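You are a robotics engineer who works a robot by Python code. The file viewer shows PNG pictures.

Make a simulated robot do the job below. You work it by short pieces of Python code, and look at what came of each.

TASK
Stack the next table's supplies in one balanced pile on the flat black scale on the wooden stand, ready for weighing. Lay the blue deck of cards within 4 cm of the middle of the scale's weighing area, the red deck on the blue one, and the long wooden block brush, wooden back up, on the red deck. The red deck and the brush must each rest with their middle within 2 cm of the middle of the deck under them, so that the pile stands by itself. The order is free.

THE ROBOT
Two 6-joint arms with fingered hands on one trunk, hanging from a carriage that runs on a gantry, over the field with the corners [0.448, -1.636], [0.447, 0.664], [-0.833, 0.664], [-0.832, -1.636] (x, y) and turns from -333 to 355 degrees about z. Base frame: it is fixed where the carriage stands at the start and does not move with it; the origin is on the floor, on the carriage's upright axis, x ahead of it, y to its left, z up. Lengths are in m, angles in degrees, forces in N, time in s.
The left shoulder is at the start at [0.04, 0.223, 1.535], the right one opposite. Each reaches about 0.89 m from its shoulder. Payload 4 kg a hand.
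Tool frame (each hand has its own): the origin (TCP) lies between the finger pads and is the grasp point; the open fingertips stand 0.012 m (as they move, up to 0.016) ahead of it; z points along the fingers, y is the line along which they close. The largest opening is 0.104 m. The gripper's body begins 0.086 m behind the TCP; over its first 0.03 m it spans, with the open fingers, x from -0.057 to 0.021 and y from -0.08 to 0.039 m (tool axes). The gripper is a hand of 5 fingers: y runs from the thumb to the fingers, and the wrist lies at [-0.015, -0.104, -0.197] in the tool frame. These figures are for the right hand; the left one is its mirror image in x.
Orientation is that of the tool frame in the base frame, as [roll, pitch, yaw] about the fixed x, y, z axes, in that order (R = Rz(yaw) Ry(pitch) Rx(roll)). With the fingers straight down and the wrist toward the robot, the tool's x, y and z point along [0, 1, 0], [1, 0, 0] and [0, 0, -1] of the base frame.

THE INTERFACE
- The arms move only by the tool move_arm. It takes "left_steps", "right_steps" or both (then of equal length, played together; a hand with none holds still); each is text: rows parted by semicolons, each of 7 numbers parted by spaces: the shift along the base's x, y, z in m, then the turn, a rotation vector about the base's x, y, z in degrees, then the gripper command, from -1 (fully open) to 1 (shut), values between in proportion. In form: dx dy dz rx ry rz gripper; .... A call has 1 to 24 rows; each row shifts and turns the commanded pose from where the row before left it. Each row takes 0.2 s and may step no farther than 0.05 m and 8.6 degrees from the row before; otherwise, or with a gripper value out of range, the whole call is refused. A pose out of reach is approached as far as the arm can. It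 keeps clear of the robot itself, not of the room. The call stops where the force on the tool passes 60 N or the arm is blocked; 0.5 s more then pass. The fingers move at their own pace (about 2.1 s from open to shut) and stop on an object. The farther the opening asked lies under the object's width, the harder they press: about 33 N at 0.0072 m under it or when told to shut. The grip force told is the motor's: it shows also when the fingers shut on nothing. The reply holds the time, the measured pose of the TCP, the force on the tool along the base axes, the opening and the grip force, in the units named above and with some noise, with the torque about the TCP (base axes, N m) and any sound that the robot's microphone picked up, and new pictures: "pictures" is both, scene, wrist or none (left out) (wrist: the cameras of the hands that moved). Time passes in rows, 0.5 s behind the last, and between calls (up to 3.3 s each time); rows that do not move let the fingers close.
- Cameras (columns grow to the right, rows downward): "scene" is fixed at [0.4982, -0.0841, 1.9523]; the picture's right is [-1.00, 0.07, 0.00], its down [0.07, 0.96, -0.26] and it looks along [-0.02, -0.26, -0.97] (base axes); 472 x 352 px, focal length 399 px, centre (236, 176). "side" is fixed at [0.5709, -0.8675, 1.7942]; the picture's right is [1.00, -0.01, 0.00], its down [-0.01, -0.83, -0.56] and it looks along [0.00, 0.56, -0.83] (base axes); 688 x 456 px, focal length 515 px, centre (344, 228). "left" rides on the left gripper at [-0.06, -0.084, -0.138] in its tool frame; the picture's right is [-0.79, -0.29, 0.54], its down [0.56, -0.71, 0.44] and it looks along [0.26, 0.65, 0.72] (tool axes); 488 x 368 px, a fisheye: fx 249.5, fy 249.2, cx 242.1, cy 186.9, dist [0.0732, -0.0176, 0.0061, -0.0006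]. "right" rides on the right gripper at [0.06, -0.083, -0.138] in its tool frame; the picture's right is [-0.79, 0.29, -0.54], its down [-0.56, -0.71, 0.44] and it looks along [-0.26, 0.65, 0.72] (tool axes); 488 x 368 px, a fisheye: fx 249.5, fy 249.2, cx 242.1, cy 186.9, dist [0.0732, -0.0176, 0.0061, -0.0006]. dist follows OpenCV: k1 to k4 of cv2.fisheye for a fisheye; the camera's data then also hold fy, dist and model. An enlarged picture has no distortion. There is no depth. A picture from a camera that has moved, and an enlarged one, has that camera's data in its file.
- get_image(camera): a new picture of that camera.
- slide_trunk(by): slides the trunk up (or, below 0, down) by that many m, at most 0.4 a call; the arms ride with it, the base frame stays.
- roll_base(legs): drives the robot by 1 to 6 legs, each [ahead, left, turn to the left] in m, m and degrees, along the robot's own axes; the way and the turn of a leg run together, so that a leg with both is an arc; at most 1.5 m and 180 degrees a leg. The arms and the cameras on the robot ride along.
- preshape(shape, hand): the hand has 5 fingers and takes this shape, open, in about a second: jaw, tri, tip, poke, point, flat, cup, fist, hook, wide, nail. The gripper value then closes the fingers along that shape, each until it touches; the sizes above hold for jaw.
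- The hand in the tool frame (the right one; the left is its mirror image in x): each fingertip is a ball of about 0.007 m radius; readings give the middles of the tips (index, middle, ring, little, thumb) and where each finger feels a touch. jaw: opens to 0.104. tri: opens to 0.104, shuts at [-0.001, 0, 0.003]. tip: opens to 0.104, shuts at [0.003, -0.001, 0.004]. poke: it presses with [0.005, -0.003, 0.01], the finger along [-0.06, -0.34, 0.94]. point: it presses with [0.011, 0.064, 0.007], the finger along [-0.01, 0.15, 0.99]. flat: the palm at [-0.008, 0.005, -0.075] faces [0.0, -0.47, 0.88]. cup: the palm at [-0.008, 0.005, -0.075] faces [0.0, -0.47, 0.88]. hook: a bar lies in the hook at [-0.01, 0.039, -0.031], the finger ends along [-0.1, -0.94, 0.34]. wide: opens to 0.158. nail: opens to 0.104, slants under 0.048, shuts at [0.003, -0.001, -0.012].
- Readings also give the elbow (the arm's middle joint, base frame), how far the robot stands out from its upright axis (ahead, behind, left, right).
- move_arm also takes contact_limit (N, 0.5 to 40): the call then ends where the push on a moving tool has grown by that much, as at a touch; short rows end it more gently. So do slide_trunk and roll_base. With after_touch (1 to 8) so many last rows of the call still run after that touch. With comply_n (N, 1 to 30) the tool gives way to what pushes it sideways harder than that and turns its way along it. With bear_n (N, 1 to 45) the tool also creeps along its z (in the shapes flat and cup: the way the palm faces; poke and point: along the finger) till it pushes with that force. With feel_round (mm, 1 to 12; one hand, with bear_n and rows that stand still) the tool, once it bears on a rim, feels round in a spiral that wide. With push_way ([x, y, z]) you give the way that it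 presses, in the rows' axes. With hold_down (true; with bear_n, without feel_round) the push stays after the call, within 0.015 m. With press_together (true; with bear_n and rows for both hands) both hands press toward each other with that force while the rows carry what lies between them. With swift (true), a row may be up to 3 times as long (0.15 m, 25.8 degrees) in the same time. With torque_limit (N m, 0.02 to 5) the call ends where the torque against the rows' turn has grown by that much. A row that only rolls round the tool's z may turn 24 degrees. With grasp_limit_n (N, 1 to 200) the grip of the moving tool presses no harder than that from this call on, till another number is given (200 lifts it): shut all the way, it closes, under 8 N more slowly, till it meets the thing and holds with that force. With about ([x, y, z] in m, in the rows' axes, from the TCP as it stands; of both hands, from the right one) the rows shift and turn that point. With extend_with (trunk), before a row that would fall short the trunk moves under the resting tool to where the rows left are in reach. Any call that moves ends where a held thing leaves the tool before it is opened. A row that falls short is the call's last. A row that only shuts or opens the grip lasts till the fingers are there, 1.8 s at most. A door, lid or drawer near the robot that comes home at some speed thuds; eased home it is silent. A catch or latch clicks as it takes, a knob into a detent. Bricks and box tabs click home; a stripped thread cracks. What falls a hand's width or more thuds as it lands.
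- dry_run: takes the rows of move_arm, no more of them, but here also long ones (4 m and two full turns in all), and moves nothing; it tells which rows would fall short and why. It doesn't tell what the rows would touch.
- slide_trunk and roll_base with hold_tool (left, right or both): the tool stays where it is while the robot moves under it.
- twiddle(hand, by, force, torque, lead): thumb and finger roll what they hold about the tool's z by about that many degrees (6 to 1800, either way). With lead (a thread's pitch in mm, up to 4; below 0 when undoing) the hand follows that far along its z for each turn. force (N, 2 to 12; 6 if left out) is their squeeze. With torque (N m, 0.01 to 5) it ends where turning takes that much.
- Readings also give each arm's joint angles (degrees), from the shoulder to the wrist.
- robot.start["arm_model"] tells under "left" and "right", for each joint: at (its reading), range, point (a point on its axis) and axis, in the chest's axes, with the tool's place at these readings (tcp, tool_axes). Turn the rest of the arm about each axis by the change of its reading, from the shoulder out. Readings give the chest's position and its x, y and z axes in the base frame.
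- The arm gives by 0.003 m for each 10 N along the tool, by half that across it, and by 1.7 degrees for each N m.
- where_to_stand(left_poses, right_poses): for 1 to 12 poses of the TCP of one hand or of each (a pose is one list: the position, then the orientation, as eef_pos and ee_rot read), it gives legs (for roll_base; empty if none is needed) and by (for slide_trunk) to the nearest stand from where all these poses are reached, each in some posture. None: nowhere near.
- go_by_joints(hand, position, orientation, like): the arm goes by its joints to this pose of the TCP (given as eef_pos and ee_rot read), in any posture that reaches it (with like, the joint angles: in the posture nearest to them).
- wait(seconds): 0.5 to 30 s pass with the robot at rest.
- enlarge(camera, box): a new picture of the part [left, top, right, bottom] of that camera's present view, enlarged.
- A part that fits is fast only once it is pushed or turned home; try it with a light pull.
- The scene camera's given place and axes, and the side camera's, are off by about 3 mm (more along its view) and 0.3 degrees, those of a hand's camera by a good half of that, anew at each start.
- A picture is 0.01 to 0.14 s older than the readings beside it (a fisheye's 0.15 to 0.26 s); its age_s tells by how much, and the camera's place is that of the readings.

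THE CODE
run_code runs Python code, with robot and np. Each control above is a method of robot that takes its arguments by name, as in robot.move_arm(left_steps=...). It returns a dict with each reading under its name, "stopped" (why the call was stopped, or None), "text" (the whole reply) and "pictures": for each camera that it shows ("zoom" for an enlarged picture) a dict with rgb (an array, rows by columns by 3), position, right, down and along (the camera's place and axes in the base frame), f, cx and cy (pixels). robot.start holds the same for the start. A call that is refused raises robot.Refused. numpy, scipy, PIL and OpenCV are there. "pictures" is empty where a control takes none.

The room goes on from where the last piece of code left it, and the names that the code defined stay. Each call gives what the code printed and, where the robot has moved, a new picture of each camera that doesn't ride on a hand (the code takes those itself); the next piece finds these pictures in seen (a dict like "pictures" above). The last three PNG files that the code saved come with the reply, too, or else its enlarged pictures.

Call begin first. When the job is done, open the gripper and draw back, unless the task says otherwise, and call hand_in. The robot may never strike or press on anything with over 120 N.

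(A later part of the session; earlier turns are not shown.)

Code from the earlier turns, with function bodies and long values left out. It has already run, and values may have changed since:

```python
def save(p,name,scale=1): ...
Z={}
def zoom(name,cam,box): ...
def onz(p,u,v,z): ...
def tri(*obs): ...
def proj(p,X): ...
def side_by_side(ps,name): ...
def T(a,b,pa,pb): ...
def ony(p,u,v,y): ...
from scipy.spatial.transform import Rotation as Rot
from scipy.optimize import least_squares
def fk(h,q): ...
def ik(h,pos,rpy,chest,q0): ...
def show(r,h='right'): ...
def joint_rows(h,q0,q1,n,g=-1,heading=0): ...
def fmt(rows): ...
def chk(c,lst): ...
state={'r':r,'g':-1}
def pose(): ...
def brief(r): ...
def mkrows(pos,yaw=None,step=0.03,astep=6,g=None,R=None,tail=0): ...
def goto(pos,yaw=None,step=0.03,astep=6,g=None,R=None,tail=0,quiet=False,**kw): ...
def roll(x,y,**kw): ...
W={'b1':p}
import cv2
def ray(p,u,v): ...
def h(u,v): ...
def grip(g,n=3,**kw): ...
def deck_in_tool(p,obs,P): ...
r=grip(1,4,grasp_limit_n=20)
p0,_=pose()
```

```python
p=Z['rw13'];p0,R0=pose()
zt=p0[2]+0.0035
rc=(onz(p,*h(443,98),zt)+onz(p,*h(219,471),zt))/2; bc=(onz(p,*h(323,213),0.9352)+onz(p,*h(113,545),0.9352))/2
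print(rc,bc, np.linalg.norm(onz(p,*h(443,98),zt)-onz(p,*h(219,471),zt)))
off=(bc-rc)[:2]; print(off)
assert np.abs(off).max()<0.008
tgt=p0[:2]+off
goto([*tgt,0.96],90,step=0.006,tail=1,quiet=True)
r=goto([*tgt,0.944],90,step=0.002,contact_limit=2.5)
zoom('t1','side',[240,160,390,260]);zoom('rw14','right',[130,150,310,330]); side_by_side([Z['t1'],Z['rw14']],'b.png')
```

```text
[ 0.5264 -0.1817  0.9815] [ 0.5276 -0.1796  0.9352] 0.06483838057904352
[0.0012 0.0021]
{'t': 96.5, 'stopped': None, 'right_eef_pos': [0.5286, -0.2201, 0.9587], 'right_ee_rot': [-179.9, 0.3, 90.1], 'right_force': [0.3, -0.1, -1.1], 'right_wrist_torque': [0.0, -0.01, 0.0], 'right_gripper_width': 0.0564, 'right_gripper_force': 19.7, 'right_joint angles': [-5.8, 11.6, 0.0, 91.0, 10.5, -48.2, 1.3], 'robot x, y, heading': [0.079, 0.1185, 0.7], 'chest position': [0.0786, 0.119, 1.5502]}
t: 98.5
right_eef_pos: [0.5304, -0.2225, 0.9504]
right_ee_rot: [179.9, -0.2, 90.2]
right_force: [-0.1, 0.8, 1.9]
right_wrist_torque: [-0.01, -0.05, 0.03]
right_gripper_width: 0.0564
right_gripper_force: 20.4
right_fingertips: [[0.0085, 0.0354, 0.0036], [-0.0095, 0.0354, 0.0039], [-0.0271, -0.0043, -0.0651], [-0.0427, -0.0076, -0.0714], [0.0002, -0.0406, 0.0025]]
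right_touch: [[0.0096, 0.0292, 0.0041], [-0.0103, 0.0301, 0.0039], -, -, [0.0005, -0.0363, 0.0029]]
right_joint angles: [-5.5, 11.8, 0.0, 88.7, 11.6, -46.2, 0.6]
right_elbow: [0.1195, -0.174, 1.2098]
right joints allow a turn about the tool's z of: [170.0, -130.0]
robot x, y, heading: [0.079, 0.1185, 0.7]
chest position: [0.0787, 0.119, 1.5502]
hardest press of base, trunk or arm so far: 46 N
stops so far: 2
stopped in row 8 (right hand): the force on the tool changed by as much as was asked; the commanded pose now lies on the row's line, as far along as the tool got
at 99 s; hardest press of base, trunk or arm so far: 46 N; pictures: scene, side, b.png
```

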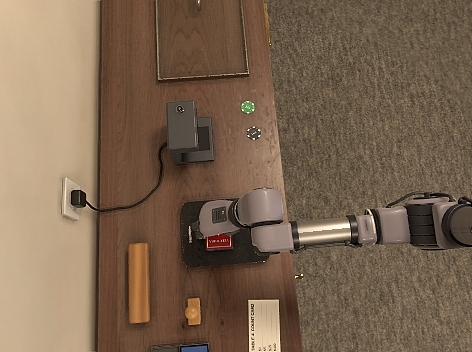

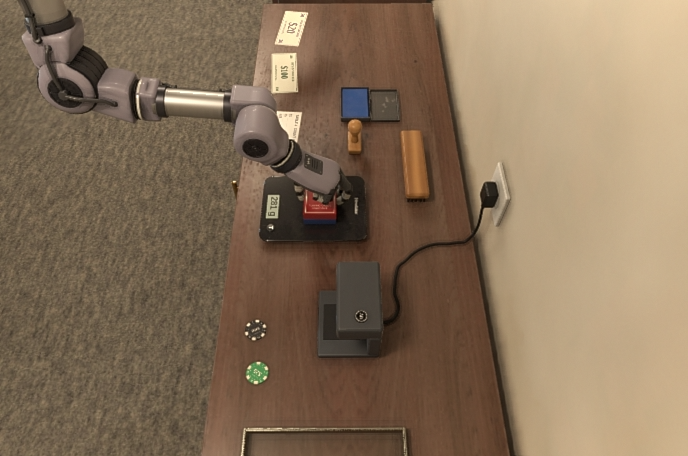

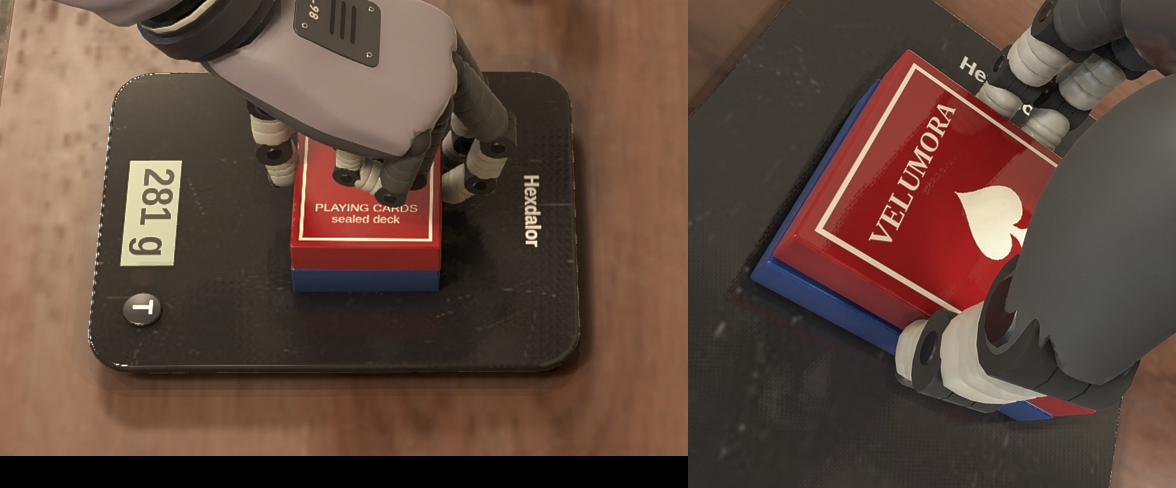

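```python
r=grip(-0.7,3)
assert r['right_gripper_width']>0.078
p0,_=pose()
goto(p0+[0,0,0.03],step=0.008,quiet=True)
goto([0.55,-0.19,1.06],90,quiet=True,tail=2)
print('spray',onz(W['b1'],*h(683,108),0.9),onz(W['b2'],*h(700,97),0.9))
zoom('br1','right',[110,10,310,210]); save(Z['br1'],'a.png',2)
zoom('t1','side',[240,160,390,260]);zoom('brd2','side',[365,115,479,215]); side_by_side([Z['t1'],Z['brd2']],'b.png')
```

```text
t: 100.7
right_eef_pos: [0.5292, -0.2237, 0.9489]
right_ee_rot: [180.0, -0.2, 90.2]
right_force: [0.5, -0.5, -0.1]
right_mean force: [0.04, 0.18, 0.11]
right_wrist_torque: [-0.03, -0.04, 0.04]
right_gripper_width: 0.0874
right_gripper_force: 0.1
right_fingertips: [[0.0098, 0.0498, 0.0044], [-0.0094, 0.0513, 0.0039], [-0.0258, -0.0067, -0.0557], [-0.0424, -0.0099, -0.0616], [-0.0002, -0.0522, 0.0031]]
right_joint angles: [-5.4, 11.9, 0.0, 88.7, 11.8, -46.3, 0.6]
right_elbow: [0.1209, -0.1724, 1.2114]
right joints allow a turn about the tool's z of: [170.0, -130.0]
robot x, y, heading: [0.079, 0.1186, 0.7]
chest position: [0.0787, 0.119, 1.5502]
hardest press of base, trunk or arm so far: 46 N
stops so far: 2
{'t': 101.9, 'stopped': None, 'right_eef_pos': [0.5291, -0.2226, 0.9783], 'right_ee_rot': [180.0, -0.2, 90.2], 'right_force': [0.3, -0.1, 0.0], 'right_wrist_torque': [-0.02, 0.01, -0.04], 'right_gripper_width': 0.0874, 'right_gripper_force': 0.0, 'right_joint angles': [-6.5, 13.0, 0.0, 94.8, 11.7, -51.1, 2.4], 'robot x, y, heading': [0.079, 0.1186, 0.7], 'chest position': [0.0787, 0.119, 1.5502]}
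{'t': 103.2, 'stopped': None, 'right_eef_pos': [0.5479, -0.1921, 1.0599], 'right_ee_rot': [179.9, 0.0, 89.6], 'right_force': [0.2, 0.7, -0.2], 'right_wrist_torque': [0.02, 0.0, 0.04], 'right_gripper_width': 0.0875, 'right_gripper_force': 0.0, 'right_joint angles': [-3.4, 9.4, 0.0, 107.4, 7.0, -66.8, 4.4], 'robot x, y, heading': [0.079, 0.1185, 0.7], 'chest position': [0.0786, 0.1189, 1.5502]}
spray [0.6443 0.7352 0.9   ] [0.6329 0.6641 0.9   ]
at 103 s; hardest press of base, trunk or arm so far: 46 N; pictures: scene, side, a.png, b.png
```

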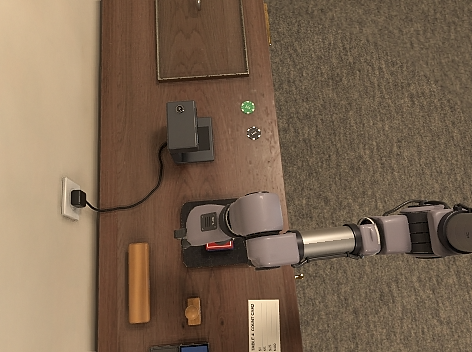

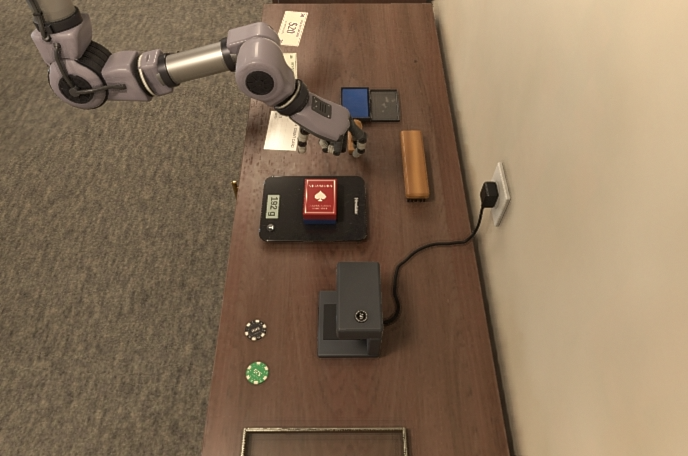

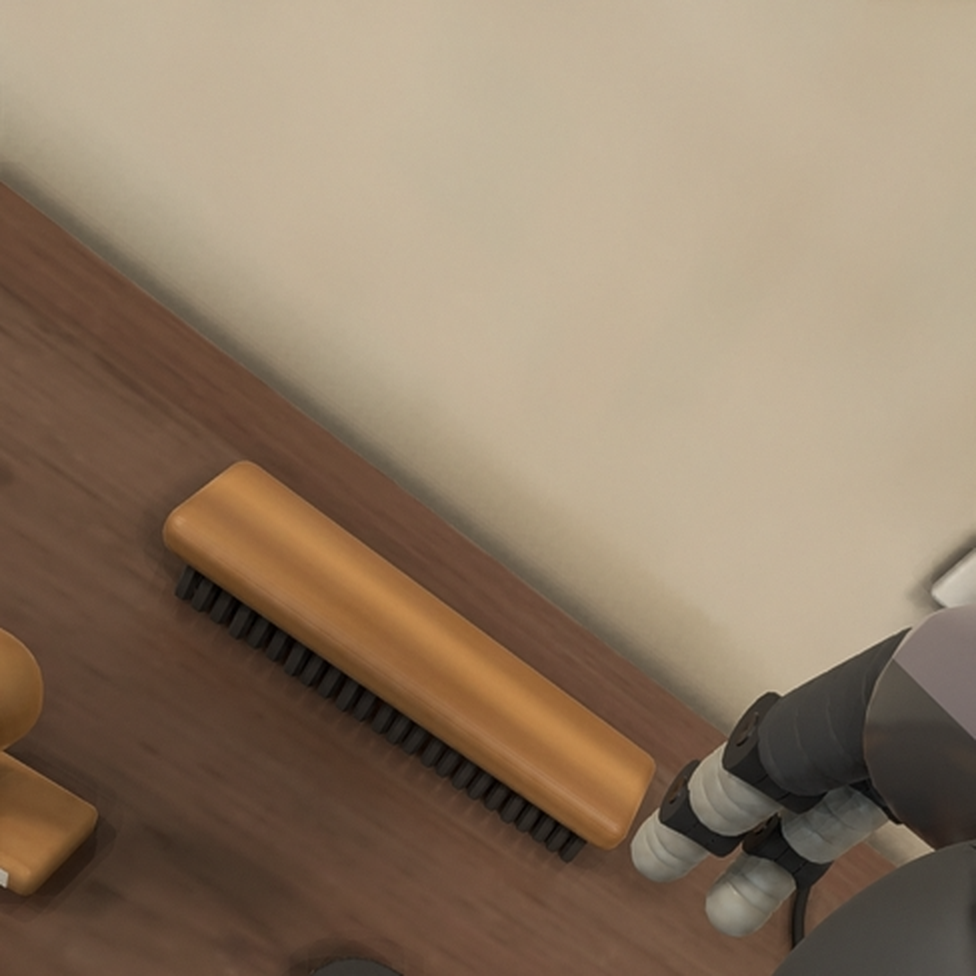

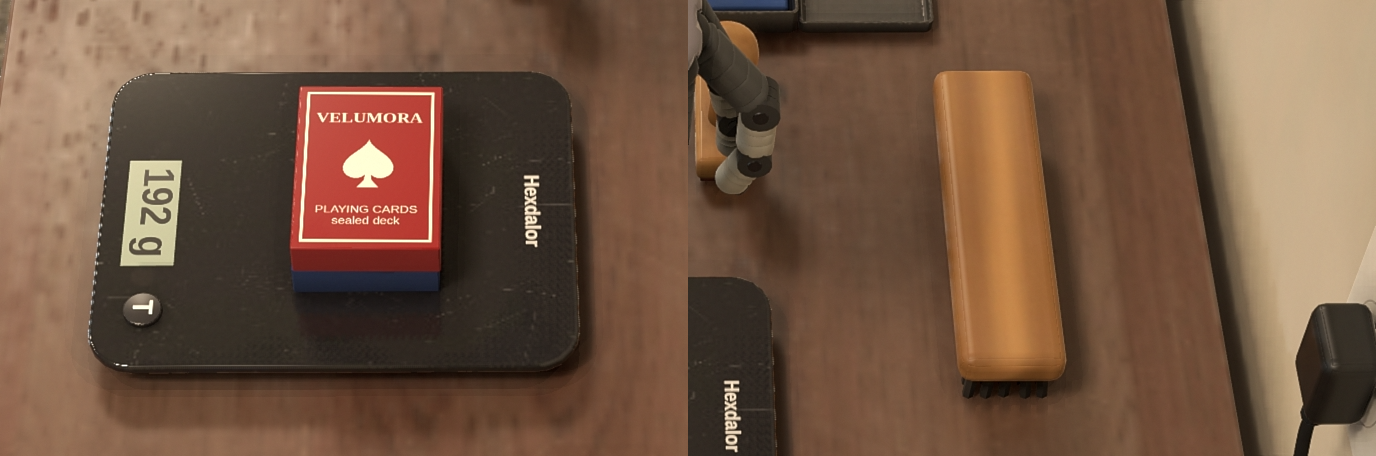

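```python
REDP=np.mean([onz(Z['t1'],*uv,0.953) for uv in [(300,87),(442,87),(441,249),(290,249)]],0);print('red on pile',REDP)
print('bristle feet',onz(Z['br1'],*h(180,598),0.9),onz(Z['br1'],*h(567,862),0.9),onz(Z['brl'],*h(180,825),0.9),onz(Z['brl'],*h(726,453),0.9),onz(Z['brd2'],965-688,397,0.9),onz(Z['brd2'],1045-688,397,0.9))
def woodmask(p,seed):
    im=p['rgb']; hsv=cv2.cvtColor(im,cv2.COLOR_RGB2HSV)
    m=((hsv[...,0]>=11)&(hsv[...,0]<=22)&(hsv[...,1]>115)&(hsv[...,2]>85)).astype(np.uint8)
    m=cv2.morphologyEx(m,cv2.MORPH_OPEN,np.ones((3,3),np.uint8))
    n,l=cv2.connectedComponents(m); m=(l==l[seed[1],seed[0]]).astype(np.uint8)
    c=max(cv2.findContours(m,cv2.RETR_EXTERNAL,cv2.CHAIN_APPROX_NONE)[0],key=len)
    return cv2.convexHull(c)[:,0].astype(float)
from scipy.spatial.transform import Rotation
sph=Rotation.random(300,random_state=0).apply([0,0,1]); sph=np.vstack([sph,np.eye(3),-np.eye(3)])
def model(x):
    cx,cy,cz_,w,l,t,rr,yaw=x
    c=np.array([[sx*(w/2-rr),sy*(l/2-rr),sz*(t/2-rr)] for sx in(-1,1) for sy in(-1,1) for sz in(-1,1)])
    P=(c[:,None]+rr*sph[None]).reshape(-1,3)
    return Rot.from_euler('z',yaw).apply(P)+[cx,cy,cz_]
def projs(p,P):
    d=P-np.array(p['position']); z=d@np.array(p['along'])
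    return np.c_[p['cx']+p['f']*(d@np.array(p['right']))/z,p['cy']+p['f']*(d@np.array(p['down']))/z]
dirs=np.c_[np.cos(np.linspace(0,2*np.pi,72,endpoint=False)),np.sin(np.linspace(0,2*np.pi,72,endpoint=False))]
views=[(Z['br1'],woodmask(Z['br1'],(210,320))),(Z['brd2'],woodmask(Z['brd2'],(310,230))),(Z['brl'],woodmask(Z['brl'],(220,230)))]
def fitbrush(views,x0,fix=None):
    def f(x):
        P=model(x); return np.concatenate([((projs(p,P)@dirs.T).max(0)-(hl@dirs.T).max(0)-0.5)*np.linalg.norm(x[:3]-p['position'])/p['f']*1000 for p,hl in views])
    return least_squares(f,x0,x_scale=0.01,loss='soft_l1')
s=fitbrush(views,[0.732,-0.115,0.927,0.052,0.195,0.02,0.006,0]);print(s.x,np.abs(s.fun).mean())
BR=s.x
ims=[]
for p,hl in views:
    im=p['rgb'].copy(); cv2.polylines(im,[hl.astype(np.int32)],True,(0,255,0),1)
    cv2.polylines(im,[cv2.convexHull(projs(p,model(BR)).astype(np.float32)).round().astype(np.int32)],True,(0,0,255),1); ims.append(im)
side_by_side(ims,'a.png')
pl=robot.get_image(camera='left')['pictures']['left']; save(pl,'b.png',2)
```

```text
red on pile [ 0.5273 -0.2248  0.953 ]
bristle feet [ 0.713  -0.0296  0.9   ] [ 0.7137 -0.2001  0.9   ] [ 0.7147 -0.0298  0.9   ] [ 0.7137 -0.201   0.9   ] [ 0.713  -0.2011  0.9   ] [ 0.751  -0.2013  0.9   ]
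[ 0.7569 -0.1159  0.9311  0.0918  0.2273 -0.0287 -0.0144 -0.0097] 26.69941702526773
at 103 s; hardest press of base, trunk or arm so far: 46 N; pictures: a.png, b.png
```

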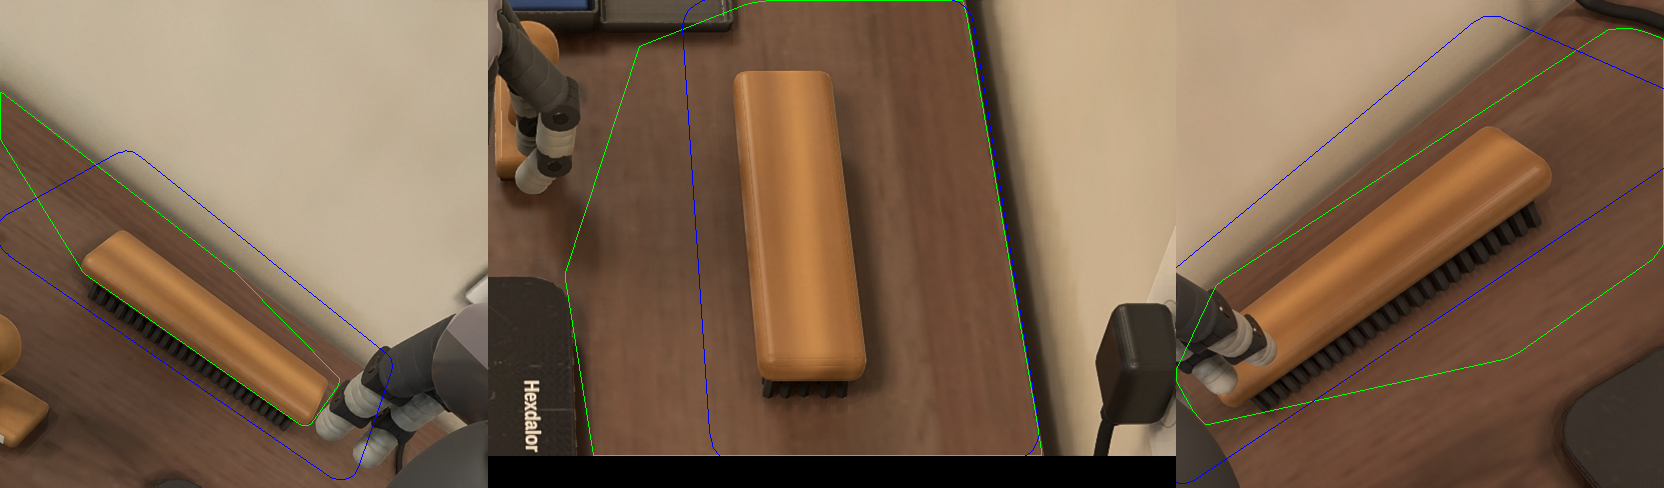

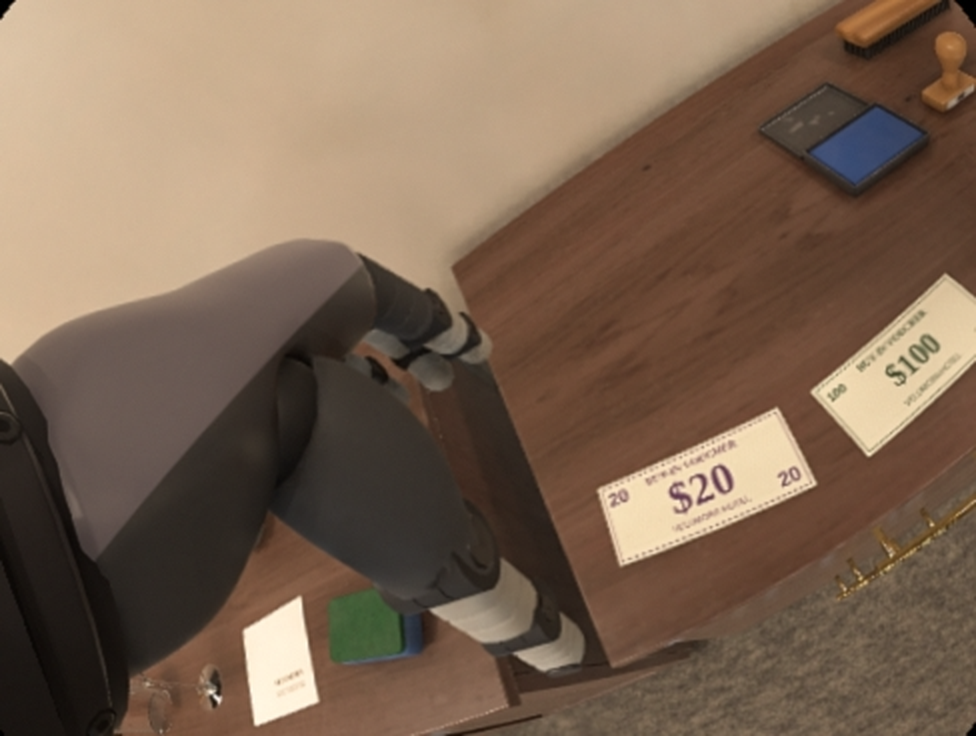

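```python
o1=np.array([h(*q) for q in [(163,535),(166,518),(176,507),(232,465),(244,460),(254,464),(648,752),(656,766),(654,776),(626,838),(616,848),(604,849),(594,845),(170,549)]])
o2=np.array([(934,80),(938,73),(946,71),(1022,71),(1029,74),(1032,82),(1066,358),(1064,372),(1058,379),(1050,380),(968,380),(960,376),(957,366)],float)-[688,0]
o3=np.array([h(*q) for q in [(610,257),(626,252),(642,255),(738,318),(749,336),(751,360),(744,380),(130,806),(116,813),(100,810),(86,794),(130,622)]])
allm=np.ones(72,bool); m3=(dirs[:,0]>-0.55)
views=[(Z['br1'],o1,allm),(Z['brd2'],o2,allm),(Z['brl'],o3,m3)]
def f(x):
    P=model(x); return np.concatenate([(((projs(p,P)@dirs.T).max(0)-(hl@dirs.T).max(0))*np.linalg.norm(x[:3]-p['position'])/p['f']*1000)[m] for p,hl,m in views])
s=least_squares(f,[0.732,-0.115,0.927,0.052,0.195,0.02,0.006,0],x_scale=0.01,loss='soft_l1');print(s.x,np.abs(s.fun).mean());BR=s.x
ims=[]
for p,hl,m in views:
    im=p['rgb'].copy()
    cv2.polylines(im,[cv2.convexHull(projs(p,model(BR)).astype(np.float32)).round().astype(np.int32)],True,(0,0,255),1); ims.append(im)
side_by_side(ims,'a.png')
chk((0.18,0.19,1.55),[((0.732,-0.115,1.05),90),((0.732,-0.115,0.93),90),((0.527,-0.225,1.05),90),((0.527,-0.225,0.985),90)])
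print(tri((W['b1'],*h(745,40)),(W['b2'],*h(762,18))), 'left table corner', onz(pl,*h(453,267),0.9),onz(pl,*h(610,665),0.9))
```

```text
[ 0.732  -0.115   0.9296  0.0495  0.1928  0.0137  0.0081 -0.0013] 0.7556504664619494
chest (0.18, 0.19, 1.55)
   (0.732, -0.115, 1.05) 90 [ 11.6   5.2   0.   88.9   5.2 -63.5  -0.1] 0.0 [ 0.3186 -0.0642  1.2204]
   (0.732, -0.115, 0.93) 90 [ 14.5   3.9   0.   63.    5.5 -40.6  -2.7] 0.0 [ 0.3351 -0.0562  1.2252]
   (0.527, -0.225, 1.05) 90 [-31.   40.    0.  116.6  19.7 -45.5  23.7] 0.0 [ 0.1102 -0.254   1.3083]
   (0.527, -0.225, 0.985) 90 [-25.7  29.8   0.  105.   20.3 -41.   11.3] 0.0 [ 0.1178 -0.2039  1.2678]
(array([0.5904, 0.5938, 1.1063]), [0.006130155388352875, 0.006130155388352794]) left table corner [0.8394 0.5296 0.9   ] [0.3456 0.5339 0.9   ]
at 103 s; hardest press of base, trunk or arm so far: 46 N; pictures: a.png
```

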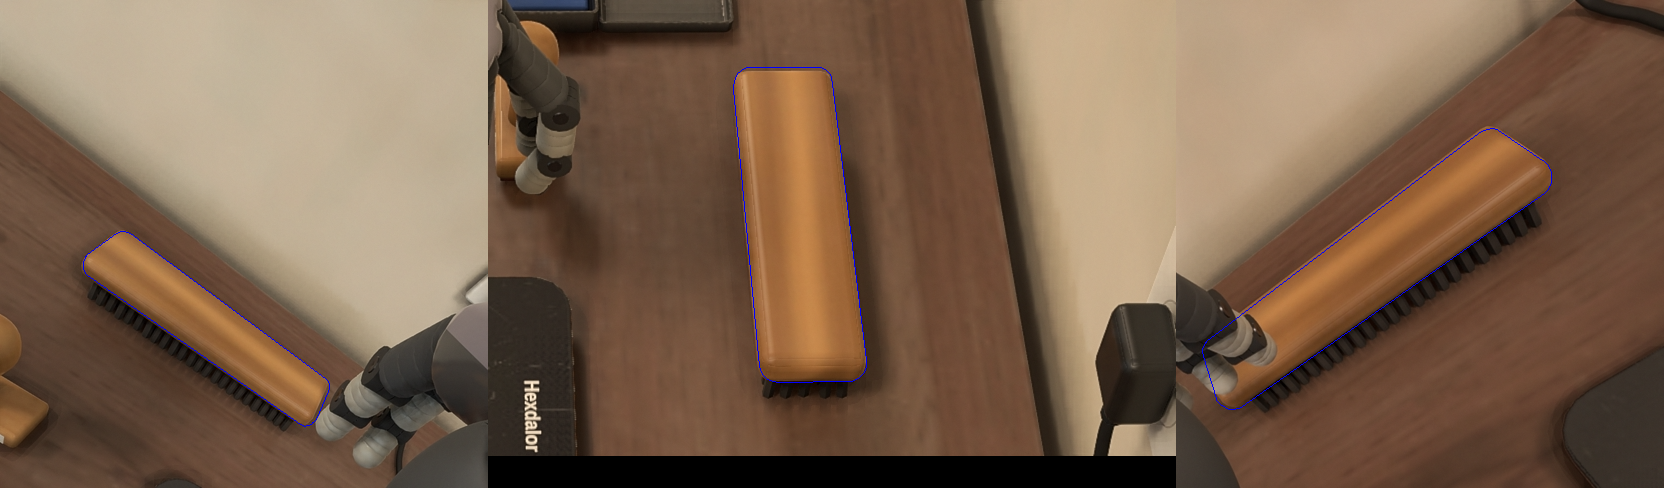

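```python
r=state['r'];print(r['left_eef_pos'],r['left_joint angles'])
print(ik('left',np.array(r['left_eef_pos'])+[0.04,-0.04,0.1],[180,0,90],np.array(r['chest position']),r['left_joint angles']))
s='; '.join(['0.01 -0.01 0.025 0 0 0 -1']*4)
d=robot.dry_run(left_steps=s)['text'];print(d)
if d.startswith('every row'):
    r=robot.move_arm(left_steps=s); state['r']=r; show(r,'left'); print('leant' in r['text'])
```

```text
[0.3941, 0.4644, 1.1398] [-34.4, 36.7, 0.0, 138.9, 12.3, -64.5, 29.9]
(array([  -5.7,   16.1,    0. ,  144. ,   11.3, -101.7,   12.9]), 0.0244, array([0.1161, 0.437 , 1.2181]))
left hand would fall short: row 2, 3, 4 (row 2: joint 3 at its end (1 is at the shoulder); short by 0.011 m and 0.0 degrees; another posture of the arm reaches the last pose; with extend_with the robot looks for a place from which the rows are in reach)
left fingertips at the last pose, as now bent (base frame): [[0.493, 0.414, 1.237], [0.494, 0.435, 1.236], [0.493, 0.456, 1.24], [0.489, 0.48, 1.258], [0.376, 0.423, 1.238]]
at 103 s; hardest press of base, trunk or arm so far: 46 N; pictures: scene, side
```

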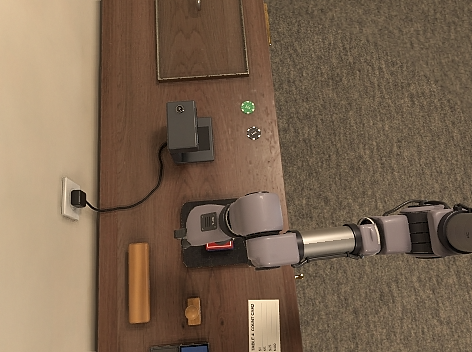

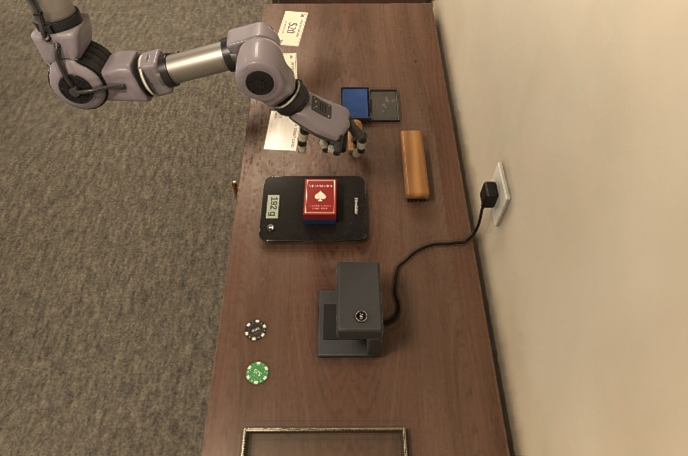

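```python
def chk2(c,hd,lst):
    Rh=Rot.from_euler('z',-hd,degrees=True); q=state['r']['right_joint angles']
    print(c,hd,'left hand',Rh.inv().apply([0.32,0.34,0])[:2]+c[:2])
    for p,yaw in lst:
        q,e,el=ik('right',Rh.apply(np.array(p)-c),[180,0,yaw-hd],np.zeros(3),q); print('  ',p,q,e)
lst=[((0.6,-0.15,1.06),90),((0.732,-0.115,1.05),90),((0.732,-0.115,0.93),90),((0.527,-0.225,1.05),90),((0.527,-0.225,0.985),90)]
chk2(np.array([0.10,0.08,1.55]),20,lst);chk2(np.array([0.09,0.06,1.55]),18,lst);chk2(np.array([0.11,0.09,1.55]),15,lst)
```

```text
[0.1  0.08 1.55] 20 left hand [0.2844 0.5089]
   (0.6, -0.15, 1.06) [-17.3  20.2   0.  114.8   0.8 -63.9  31.8] 0.0
   (0.732, -0.115, 1.05) [  7.9  14.3   0.   89.1   1.  -62.4  22.3] 0.0
   (0.732, -0.115, 0.93) [ 11.6  10.5   0.   62.3  -3.5 -39.1  23.2] 0.0
   (0.527, -0.225, 1.05) [-40.8  39.7   0.  119.2  -0.7 -47.4  55. ] 0.0
   (0.527, -0.225, 0.985) [-34.2  28.3   0.  107.   -1.7 -40.6  43.8] 0.0
[0.09 0.06 1.55] 18 left hand [0.2893 0.4822]
   (0.6, -0.15, 1.06) [-11.   12.6   0.  112.   -2.2 -66.4  24.5] 0.0
   (0.732, -0.115, 1.05) [ 12.8   8.9   0.   84.4  -2.8 -62.   19.3] 0.0
   (0.732, -0.115, 0.93) [ 16.5   6.7   0.   56.4  -7.2 -37.8  22.4] 0.0
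   (0.527, -0.225, 1.05) [-31.8  30.    0.  119.2   2.  -54.   40.9] 0.0
   (0.527, -0.225, 0.985) [-28.   22.2   0.  106.7  -0.6 -45.1  34.7] 0.0
[0.11 0.09 1.55] 15 left hand [0.3311 0.5012]
   (0.6, -0.15, 1.06) [-13.   14.6   0.  113.6   0.7 -65.3  22.7] 0.0
   (0.732, -0.115, 1.05) [ 11.1   9.1   0.   87.   -0.8 -62.4  16.3] 0.0
   (0.732, -0.115, 0.93) [ 14.5   6.8   0.   59.9  -4.2 -38.7  17.9] 0.0
   (0.527, -0.225, 1.05) [-34.4  34.    0.  119.3   4.2 -50.6  41.3] 0.0
   (0.527, -0.225, 0.985) [-29.6  24.9   0.  107.    2.5 -42.8  32.8] 0.0
at 103 s; hardest press of base, trunk or arm so far: 46 N; pictures: none, as the robot has not moved
```

```python
r=robot.roll_base(legs=[[0.02,-0.04,17.3]]); state['r']=r; show(r); print(r['left_eef_pos'])
assert not r['stopped'] and 'leant' not in r['text']
goto([0.732,-0.115,1.04],90,g=-0.5,quiet=True)
goto([0.732,-0.115,0.975],90,step=0.015,tail=3)
zoom('br2','right',[70,70,370,368]); save(Z['br2'],'a.png',2)
zoom('brd3','side',[340,100,480,215]);zoom('brs3','scene',[85,232,205,332]); side_by_side([Z['brd3'],Z['brs3']],'b.png')
```

```text
{'t': 104.7, 'stopped': None, 'right_eef_pos': [0.6462, -0.0689, 1.06], 'right_ee_rot': [179.9, 0.0, 107.3], 'right_force': [1.0, 0.5, -0.3], 'right_wrist_torque': [-0.04, -0.02, 0.02], 'right_gripper_width': 0.0875, 'right_gripper_force': 0.1, 'right_joint angles': [-3.3, 9.4, 0.0, 107.2, 7.1, -66.8, 4.3], 'robot x, y, heading': [0.1066, 0.0878, 18.6], 'chest position': [0.1035, 0.0862, 1.5501]}
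[0.3006, 0.5099, 1.1407]
{'t': 106.0, 'stopped': None, 'right_eef_pos': [0.7326, -0.1154, 1.0393], 'right_ee_rot': [-179.7, -0.2, 90.1], 'right_force': [0.3, 0.1, 0.1], 'right_wrist_torque': [-0.05, -0.01, 0.01], 'right_gripper_width': 0.0763, 'right_gripper_force': 0.0, 'right_joint angles': [8.6, 13.0, 0.0, 87.0, 1.0, -60.8, 20.5], 'robot x, y, heading': [0.1067, 0.0877, 18.7], 'chest position': [0.1034, 0.0861, 1.5501]}
t: 107.7
right_eef_pos: [0.7339, -0.1147, 0.9746]
right_ee_rot: [179.7, 0.1, 90.1]
right_force: [0.3, 0.6, 0.3]
right_mean force: [0.25, -0.33, -0.12]
right_wrist_torque: [0.01, 0.02, -0.02]
right_gripper_width: 0.0764
right_gripper_force: 0.0
right_fingertips: [[0.0101, 0.0464, 0.0042], [-0.01, 0.0463, 0.0041], [-0.0257, -0.0069, -0.0547], [-0.0418, -0.0098, -0.0608], [-0.0009, -0.0467, 0.0032]]
right_joint angles: [9.5, 10.9, 0.0, 73.8, -1.6, -48.0, 20.8]
right_elbow: [0.3159, -0.1489, 1.221]
right joints allow a turn about the tool's z of: [100.0, -90.0]
robot x, y, heading: [0.1067, 0.0877, 18.7]
chest position: [0.1036, 0.0861, 1.5501]
hardest press of base, trunk or arm so far: 46 N
stops so far: 2
at 108 s; hardest press of base, trunk or arm so far: 46 N; pictures: scene, side, a.png, b.png
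```

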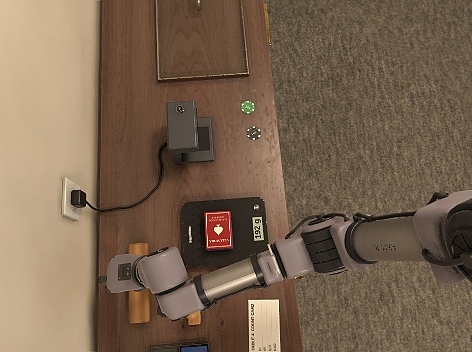

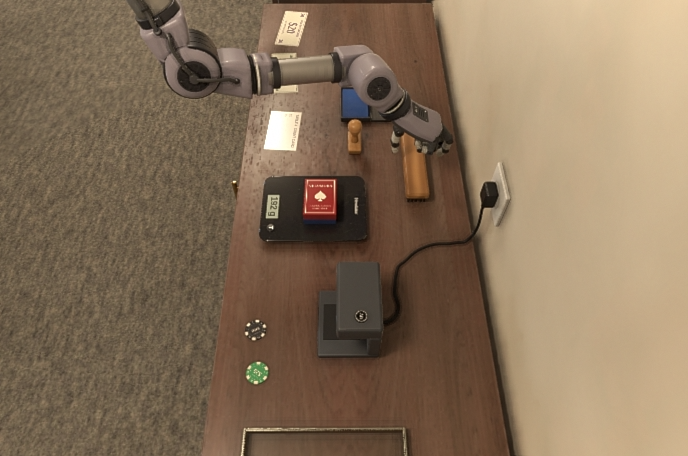

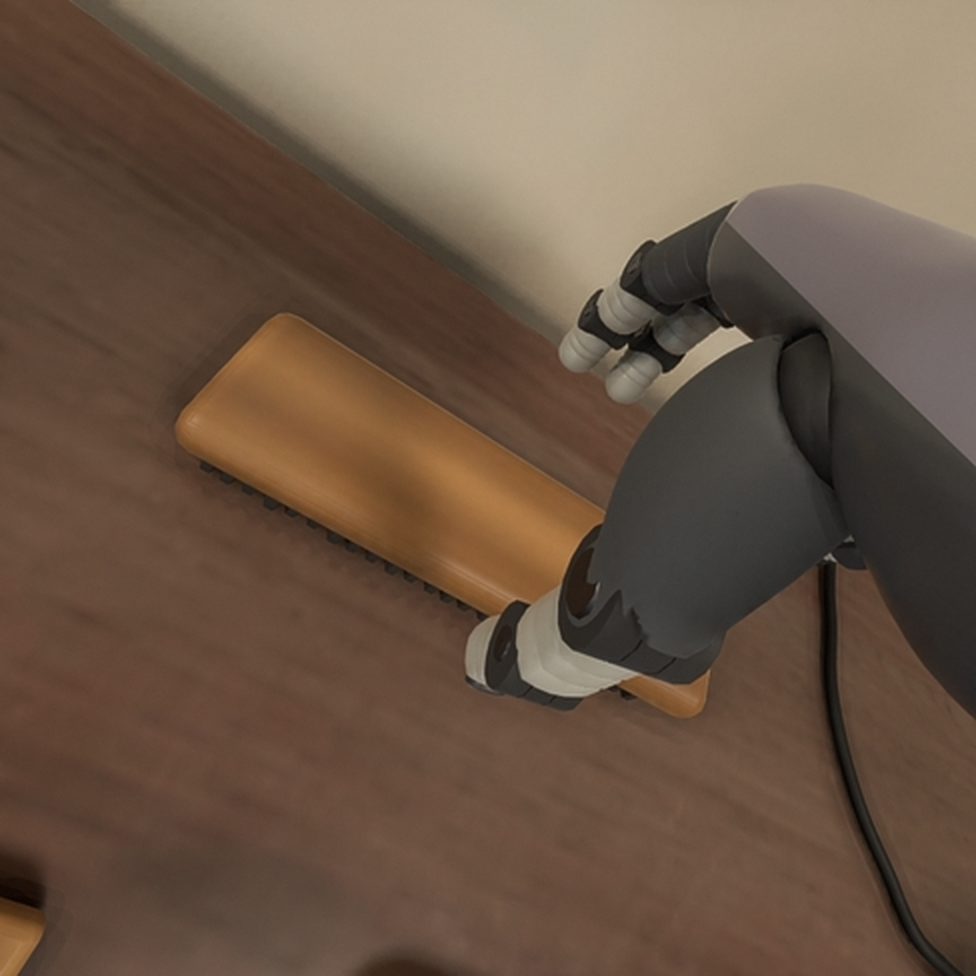

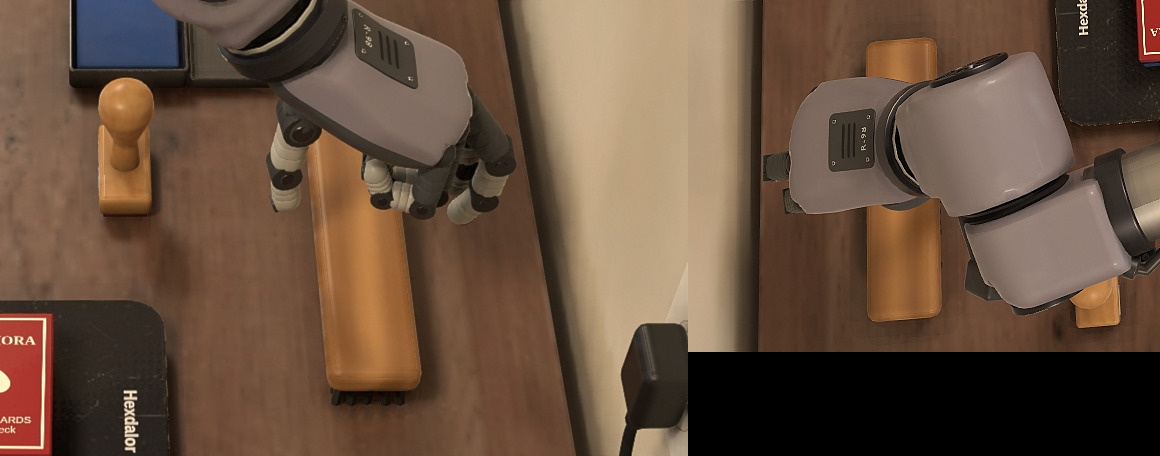

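```python
goto([0.732,-0.115,0.955],90,step=0.008,tail=1,quiet=True)
r=goto([0.732,-0.115,0.931],90,step=0.003,contact_limit=3,quiet=True)
assert not r['stopped']
r=grip(1,4,grasp_limit_n=18)
PB=pose()
zoom('br3','right',[70,70,370,368]); save(Z['br3'],'a.png',2)
zoom('brd3','side',[365,115,479,215]); save(Z['brd3'],'b.png')
```

```text
{'t': 108.7, 'stopped': None, 'right_eef_pos': [0.7307, -0.1135, 0.9554], 'right_ee_rot': [-179.7, -0.1, 89.6], 'right_force': [-0.1, -0.5, -0.2], 'right_wrist_torque': [-0.03, 0.01, 0.0], 'right_gripper_width': 0.0764, 'right_gripper_force': 0.0, 'right_joint angles': [10.2, 10.2, 0.0, 69.6, -2.6, -45.0, 21.6], 'robot x, y, heading': [0.1067, 0.0877, 18.7], 'chest position': [0.1037, 0.0861, 1.5501]}
{'t': 111.0, 'stopped': None, 'right_eef_pos': [0.7309, -0.1145, 0.9297], 'right_ee_rot': [179.9, 0.0, 90.2], 'right_force': [0.1, 0.7, 0.3], 'right_wrist_torque': [0.02, -0.01, 0.0], 'right_gripper_width': 0.0764, 'right_gripper_force': 0.0, 'right_joint angles': [11.6, 9.7, 0.0, 62.6, -3.4, -38.9, 21.4], 'robot x, y, heading': [0.1067, 0.0877, 18.7], 'chest position': [0.1036, 0.0861, 1.5501]}
t: 113.3
right_eef_pos: [0.7311, -0.1146, 0.9299]
right_ee_rot: [179.9, -0.1, 90.1]
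right_force: [-0.4, 0.0, -0.4]
right_mean force: [-0.03, -0.05, 0.07]
right_wrist_torque: [0.04, -0.01, -0.03]
right_gripper_width: 0.0425
right_gripper_force: 18.0
right_fingertips: [[0.0083, 0.0275, 0.004], [-0.0103, 0.0292, 0.0036], [-0.0272, -0.0067, -0.0619], [-0.0421, -0.0095, -0.0669], [0.0005, -0.0307, 0.003]]
right_touch: [[0.008, 0.024, 0.004], [-0.0096, 0.0236, 0.0037], -, -, [0.0006, -0.0259, 0.0026]]
right_joint angles: [11.6, 9.7, 0.0, 62.6, -3.3, -39.0, 21.5]
right_elbow: [0.3236, -0.1387, 1.2239]
right joints allow a turn about the tool's z of: [80.0, -70.0]
robot x, y, heading: [0.1067, 0.0877, 18.7]
chest position: [0.1036, 0.0861, 1.5501]
hardest press of base, trunk or arm so far: 46 N
stops so far: 2
at 113 s; hardest press of base, trunk or arm so far: 46 N; pictures: scene, side, a.png, b.png
```

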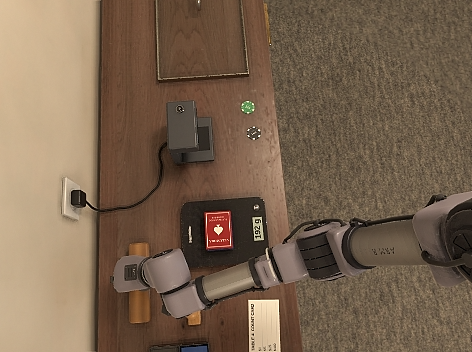

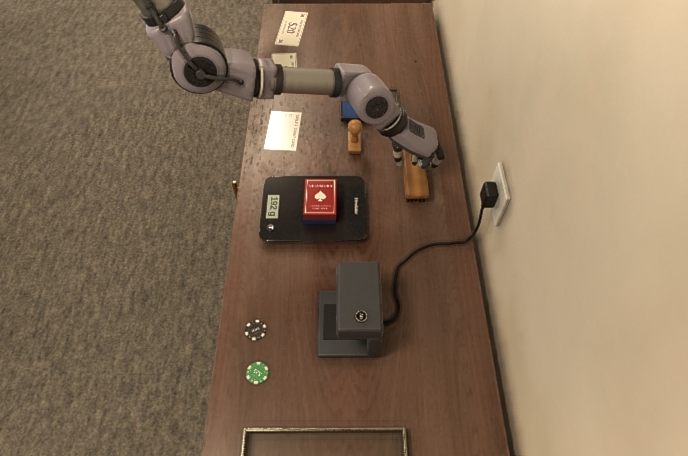

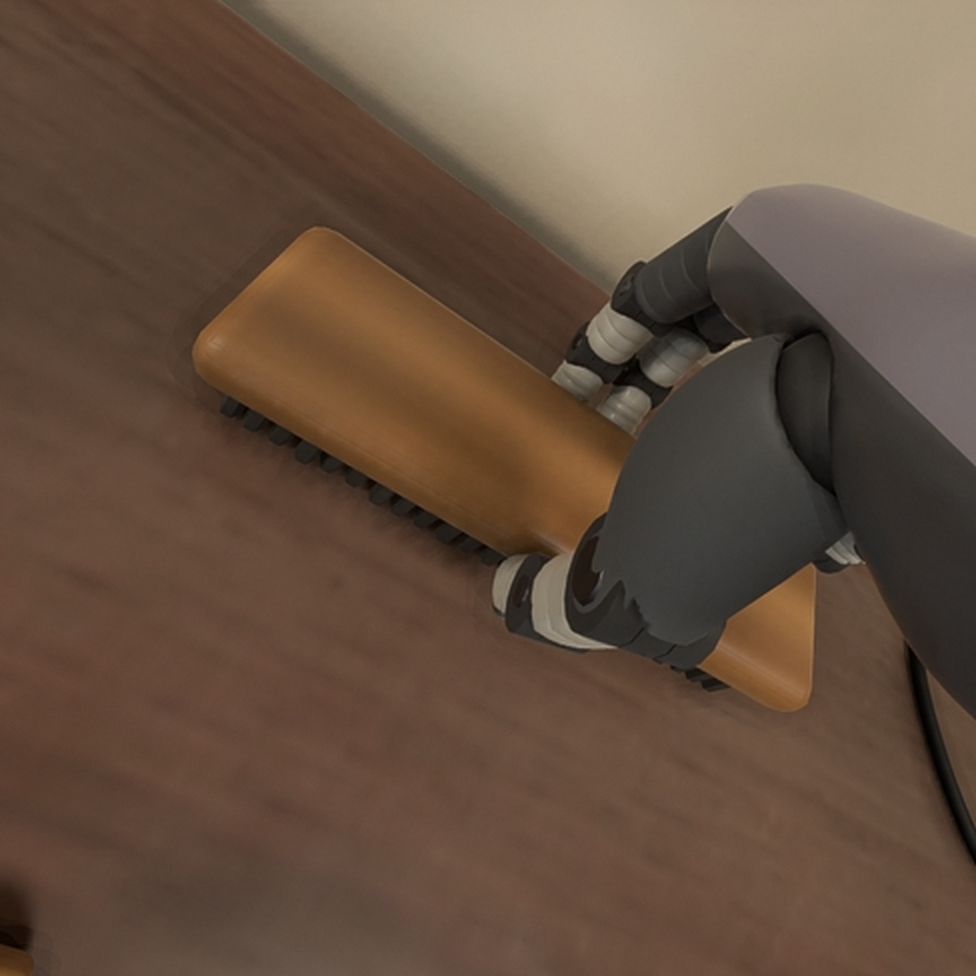

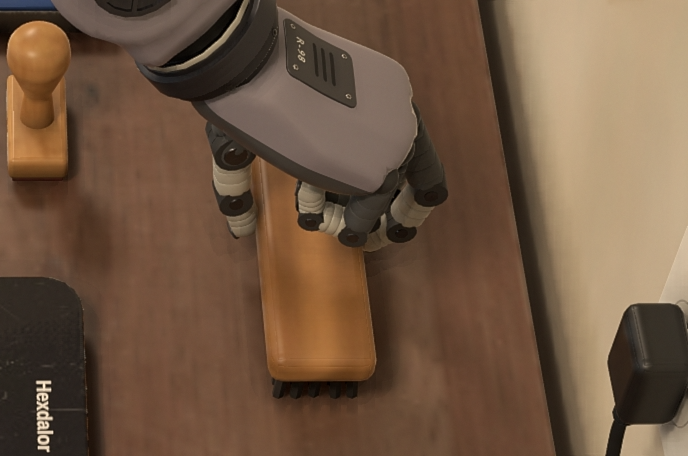

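```python
p0,_=pose()
goto(p0+[0,0,0.012],step=0.002,quiet=True)
zoom('br4','right',[70,70,370,368])
goto(p0+[0,0,0.06],step=0.006,tail=3)
zoom('br5','right',[70,70,370,368]); side_by_side([Z['br3'],Z['br4'],Z['br5']],'a.png')
```

```text
{'t': 115.0, 'stopped': None, 'right_eef_pos': [0.7319, -0.1163, 0.9435], 'right_ee_rot': [179.9, 0.0, 90.1], 'right_force': [0.6, -0.4, -1.3], 'right_wrist_torque': [-0.01, 0.01, 0.0], 'right_gripper_width': 0.0424, 'right_gripper_force': 17.8, 'right_joint angles': [10.8, 10.2, 0.0, 66.1, -2.6, -41.6, 21.1], 'robot x, y, heading': [0.1067, 0.0877, 18.7], 'chest position': [0.1035, 0.0861, 1.5501]}
t: 117.3
right_eef_pos: [0.73, -0.1144, 0.9887]
right_ee_rot: [179.9, 0.0, 90.1]
right_force: [-0.7, -0.3, -0.8]
right_mean force: [0.02, -0.33, -0.63]
right_wrist_torque: [0.02, 0.0, 0.02]
right_gripper_width: 0.0415
right_gripper_force: 17.9
right_fingertips: [[0.0083, 0.0275, 0.004], [-0.01, 0.0281, 0.0039], [-0.0272, -0.0041, -0.0666], [-0.0428, -0.0087, -0.0702], [0.0005, -0.0307, 0.003]]
right_touch: [[0.0086, 0.0238, 0.0038], [-0.0098, 0.0232, 0.0043], -, -, [0.0001, -0.0265, 0.0034]]
right_joint angles: [8.6, 11.2, 0.0, 77.5, -1.3, -50.9, 20.8]
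right_elbow: [0.3163, -0.1532, 1.2208]
right joints allow a turn about the tool's z of: [100.0, -100.0]
robot x, y, heading: [0.1067, 0.0877, 18.7]
chest position: [0.1035, 0.0861, 1.5501]
hardest press of base, trunk or arm so far: 46 N
stops so far: 2
at 117 s; hardest press of base, trunk or arm so far: 46 N; pictures: scene, side, a.png
```

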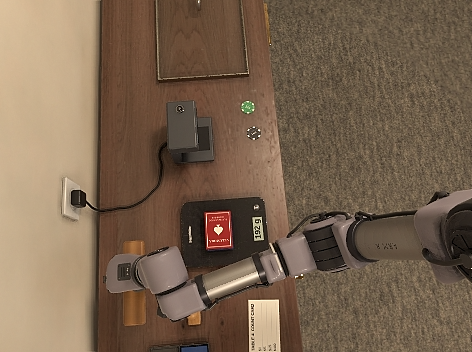

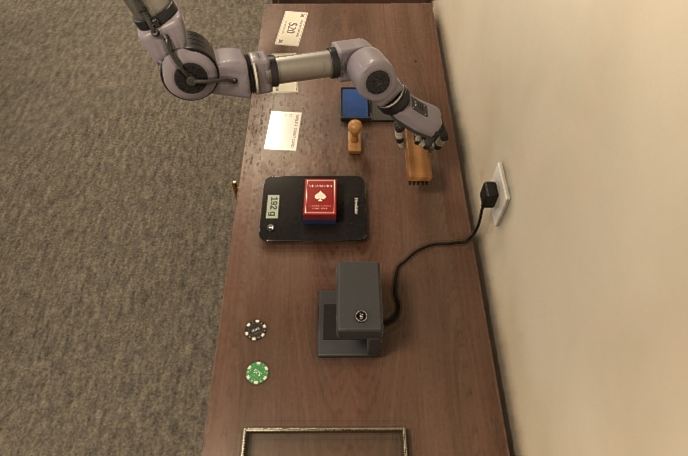

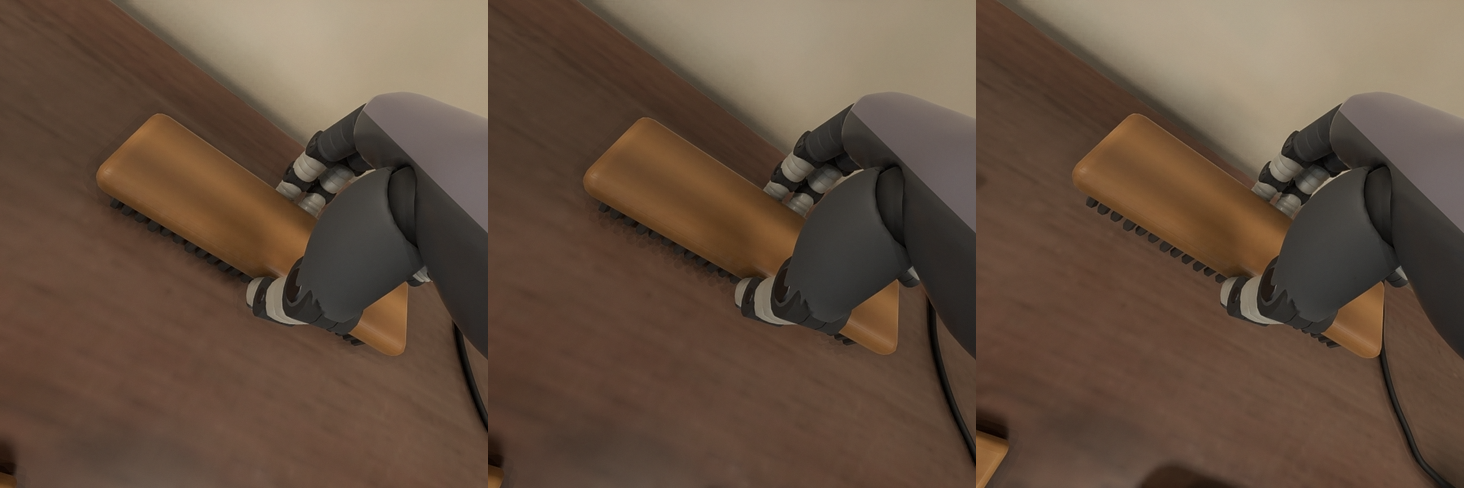

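```python
goto([0.70,-0.19,1.035],90,step=0.01,quiet=True)
goto([0.528,-0.2248,1.035],90,step=0.012,quiet=True)
goto([0.528,-0.2248,1.002],90,step=0.006,tail=3)
zoom('br6','right',[70,70,370,368]); save(Z['br6'],'a.png',2)
zoom('t1','side',[240,130,410,260]);zoom('t2','scene',[160,170,300,282]); side_by_side([Z['t1'],Z['t2']],'b.png')
```

```text
{'t': 119.8, 'stopped': None, 'right_eef_pos': [0.7008, -0.1894, 1.0367], 'right_ee_rot': [179.8, 0.0, 90.1], 'right_force': [0.1, 0.2, -1.2], 'right_wrist_torque': [-0.01, 0.0, -0.01], 'right_gripper_width': 0.0415, 'right_gripper_force': 18.0, 'right_joint angles': [-1.7, 24.7, 0.0, 93.6, 10.5, -56.9, 24.0], 'robot x, y, heading': [0.1067, 0.0877, 18.7], 'chest position': [0.1035, 0.0861, 1.5501]}
{'t': 123.4, 'stopped': None, 'right_eef_pos': [0.53, -0.2263, 1.0344], 'right_ee_rot': [-180.0, 0.0, 90.2], 'right_force': [-0.5, -0.2, 0.1], 'right_wrist_torque': [-0.01, 0.04, 0.01], 'right_gripper_width': 0.0415, 'right_gripper_force': 17.9, 'right_joint angles': [-37.8, 36.2, 0.0, 116.1, 1.1, -45.9, 48.6], 'robot x, y, heading': [0.1067, 0.0877, 18.7], 'chest position': [0.1035, 0.0861, 1.5501]}
t: 125.3
right_eef_pos: [0.5271, -0.2262, 1.001]
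right_ee_rot: [-179.8, -0.1, 89.6]
right_force: [0.0, 0.1, -0.2]
right_mean force: [0.24, 0.14, -1.34]
right_wrist_torque: [0.01, 0.0, -0.01]
right_gripper_width: 0.0415
right_gripper_force: 18.0
right_fingertips: [[0.0083, 0.0275, 0.004], [-0.01, 0.0281, 0.0039], [-0.0272, -0.0041, -0.0666], [-0.0428, -0.0087, -0.0702], [0.0005, -0.0307, 0.003]]
right_touch: [[0.008, 0.0241, 0.004], [-0.0096, 0.0236, 0.0041], -, -, [0.0002, -0.0264, 0.0038]]
right_joint angles: [-34.8, 30.2, 0.0, 110.3, 0.0, -42.9, 43.6]
right_elbow: [0.13, -0.3238, 1.289]
right joints allow a turn about the tool's z of: [120.0, -150.0]
robot x, y, heading: [0.1067, 0.0877, 18.7]
chest position: [0.1035, 0.0861, 1.5501]
hardest press of base, trunk or arm so far: 46 N
stops so far: 2
at 125 s; hardest press of base, trunk or arm so far: 46 N; pictures: scene, side, a.png, b.png
```

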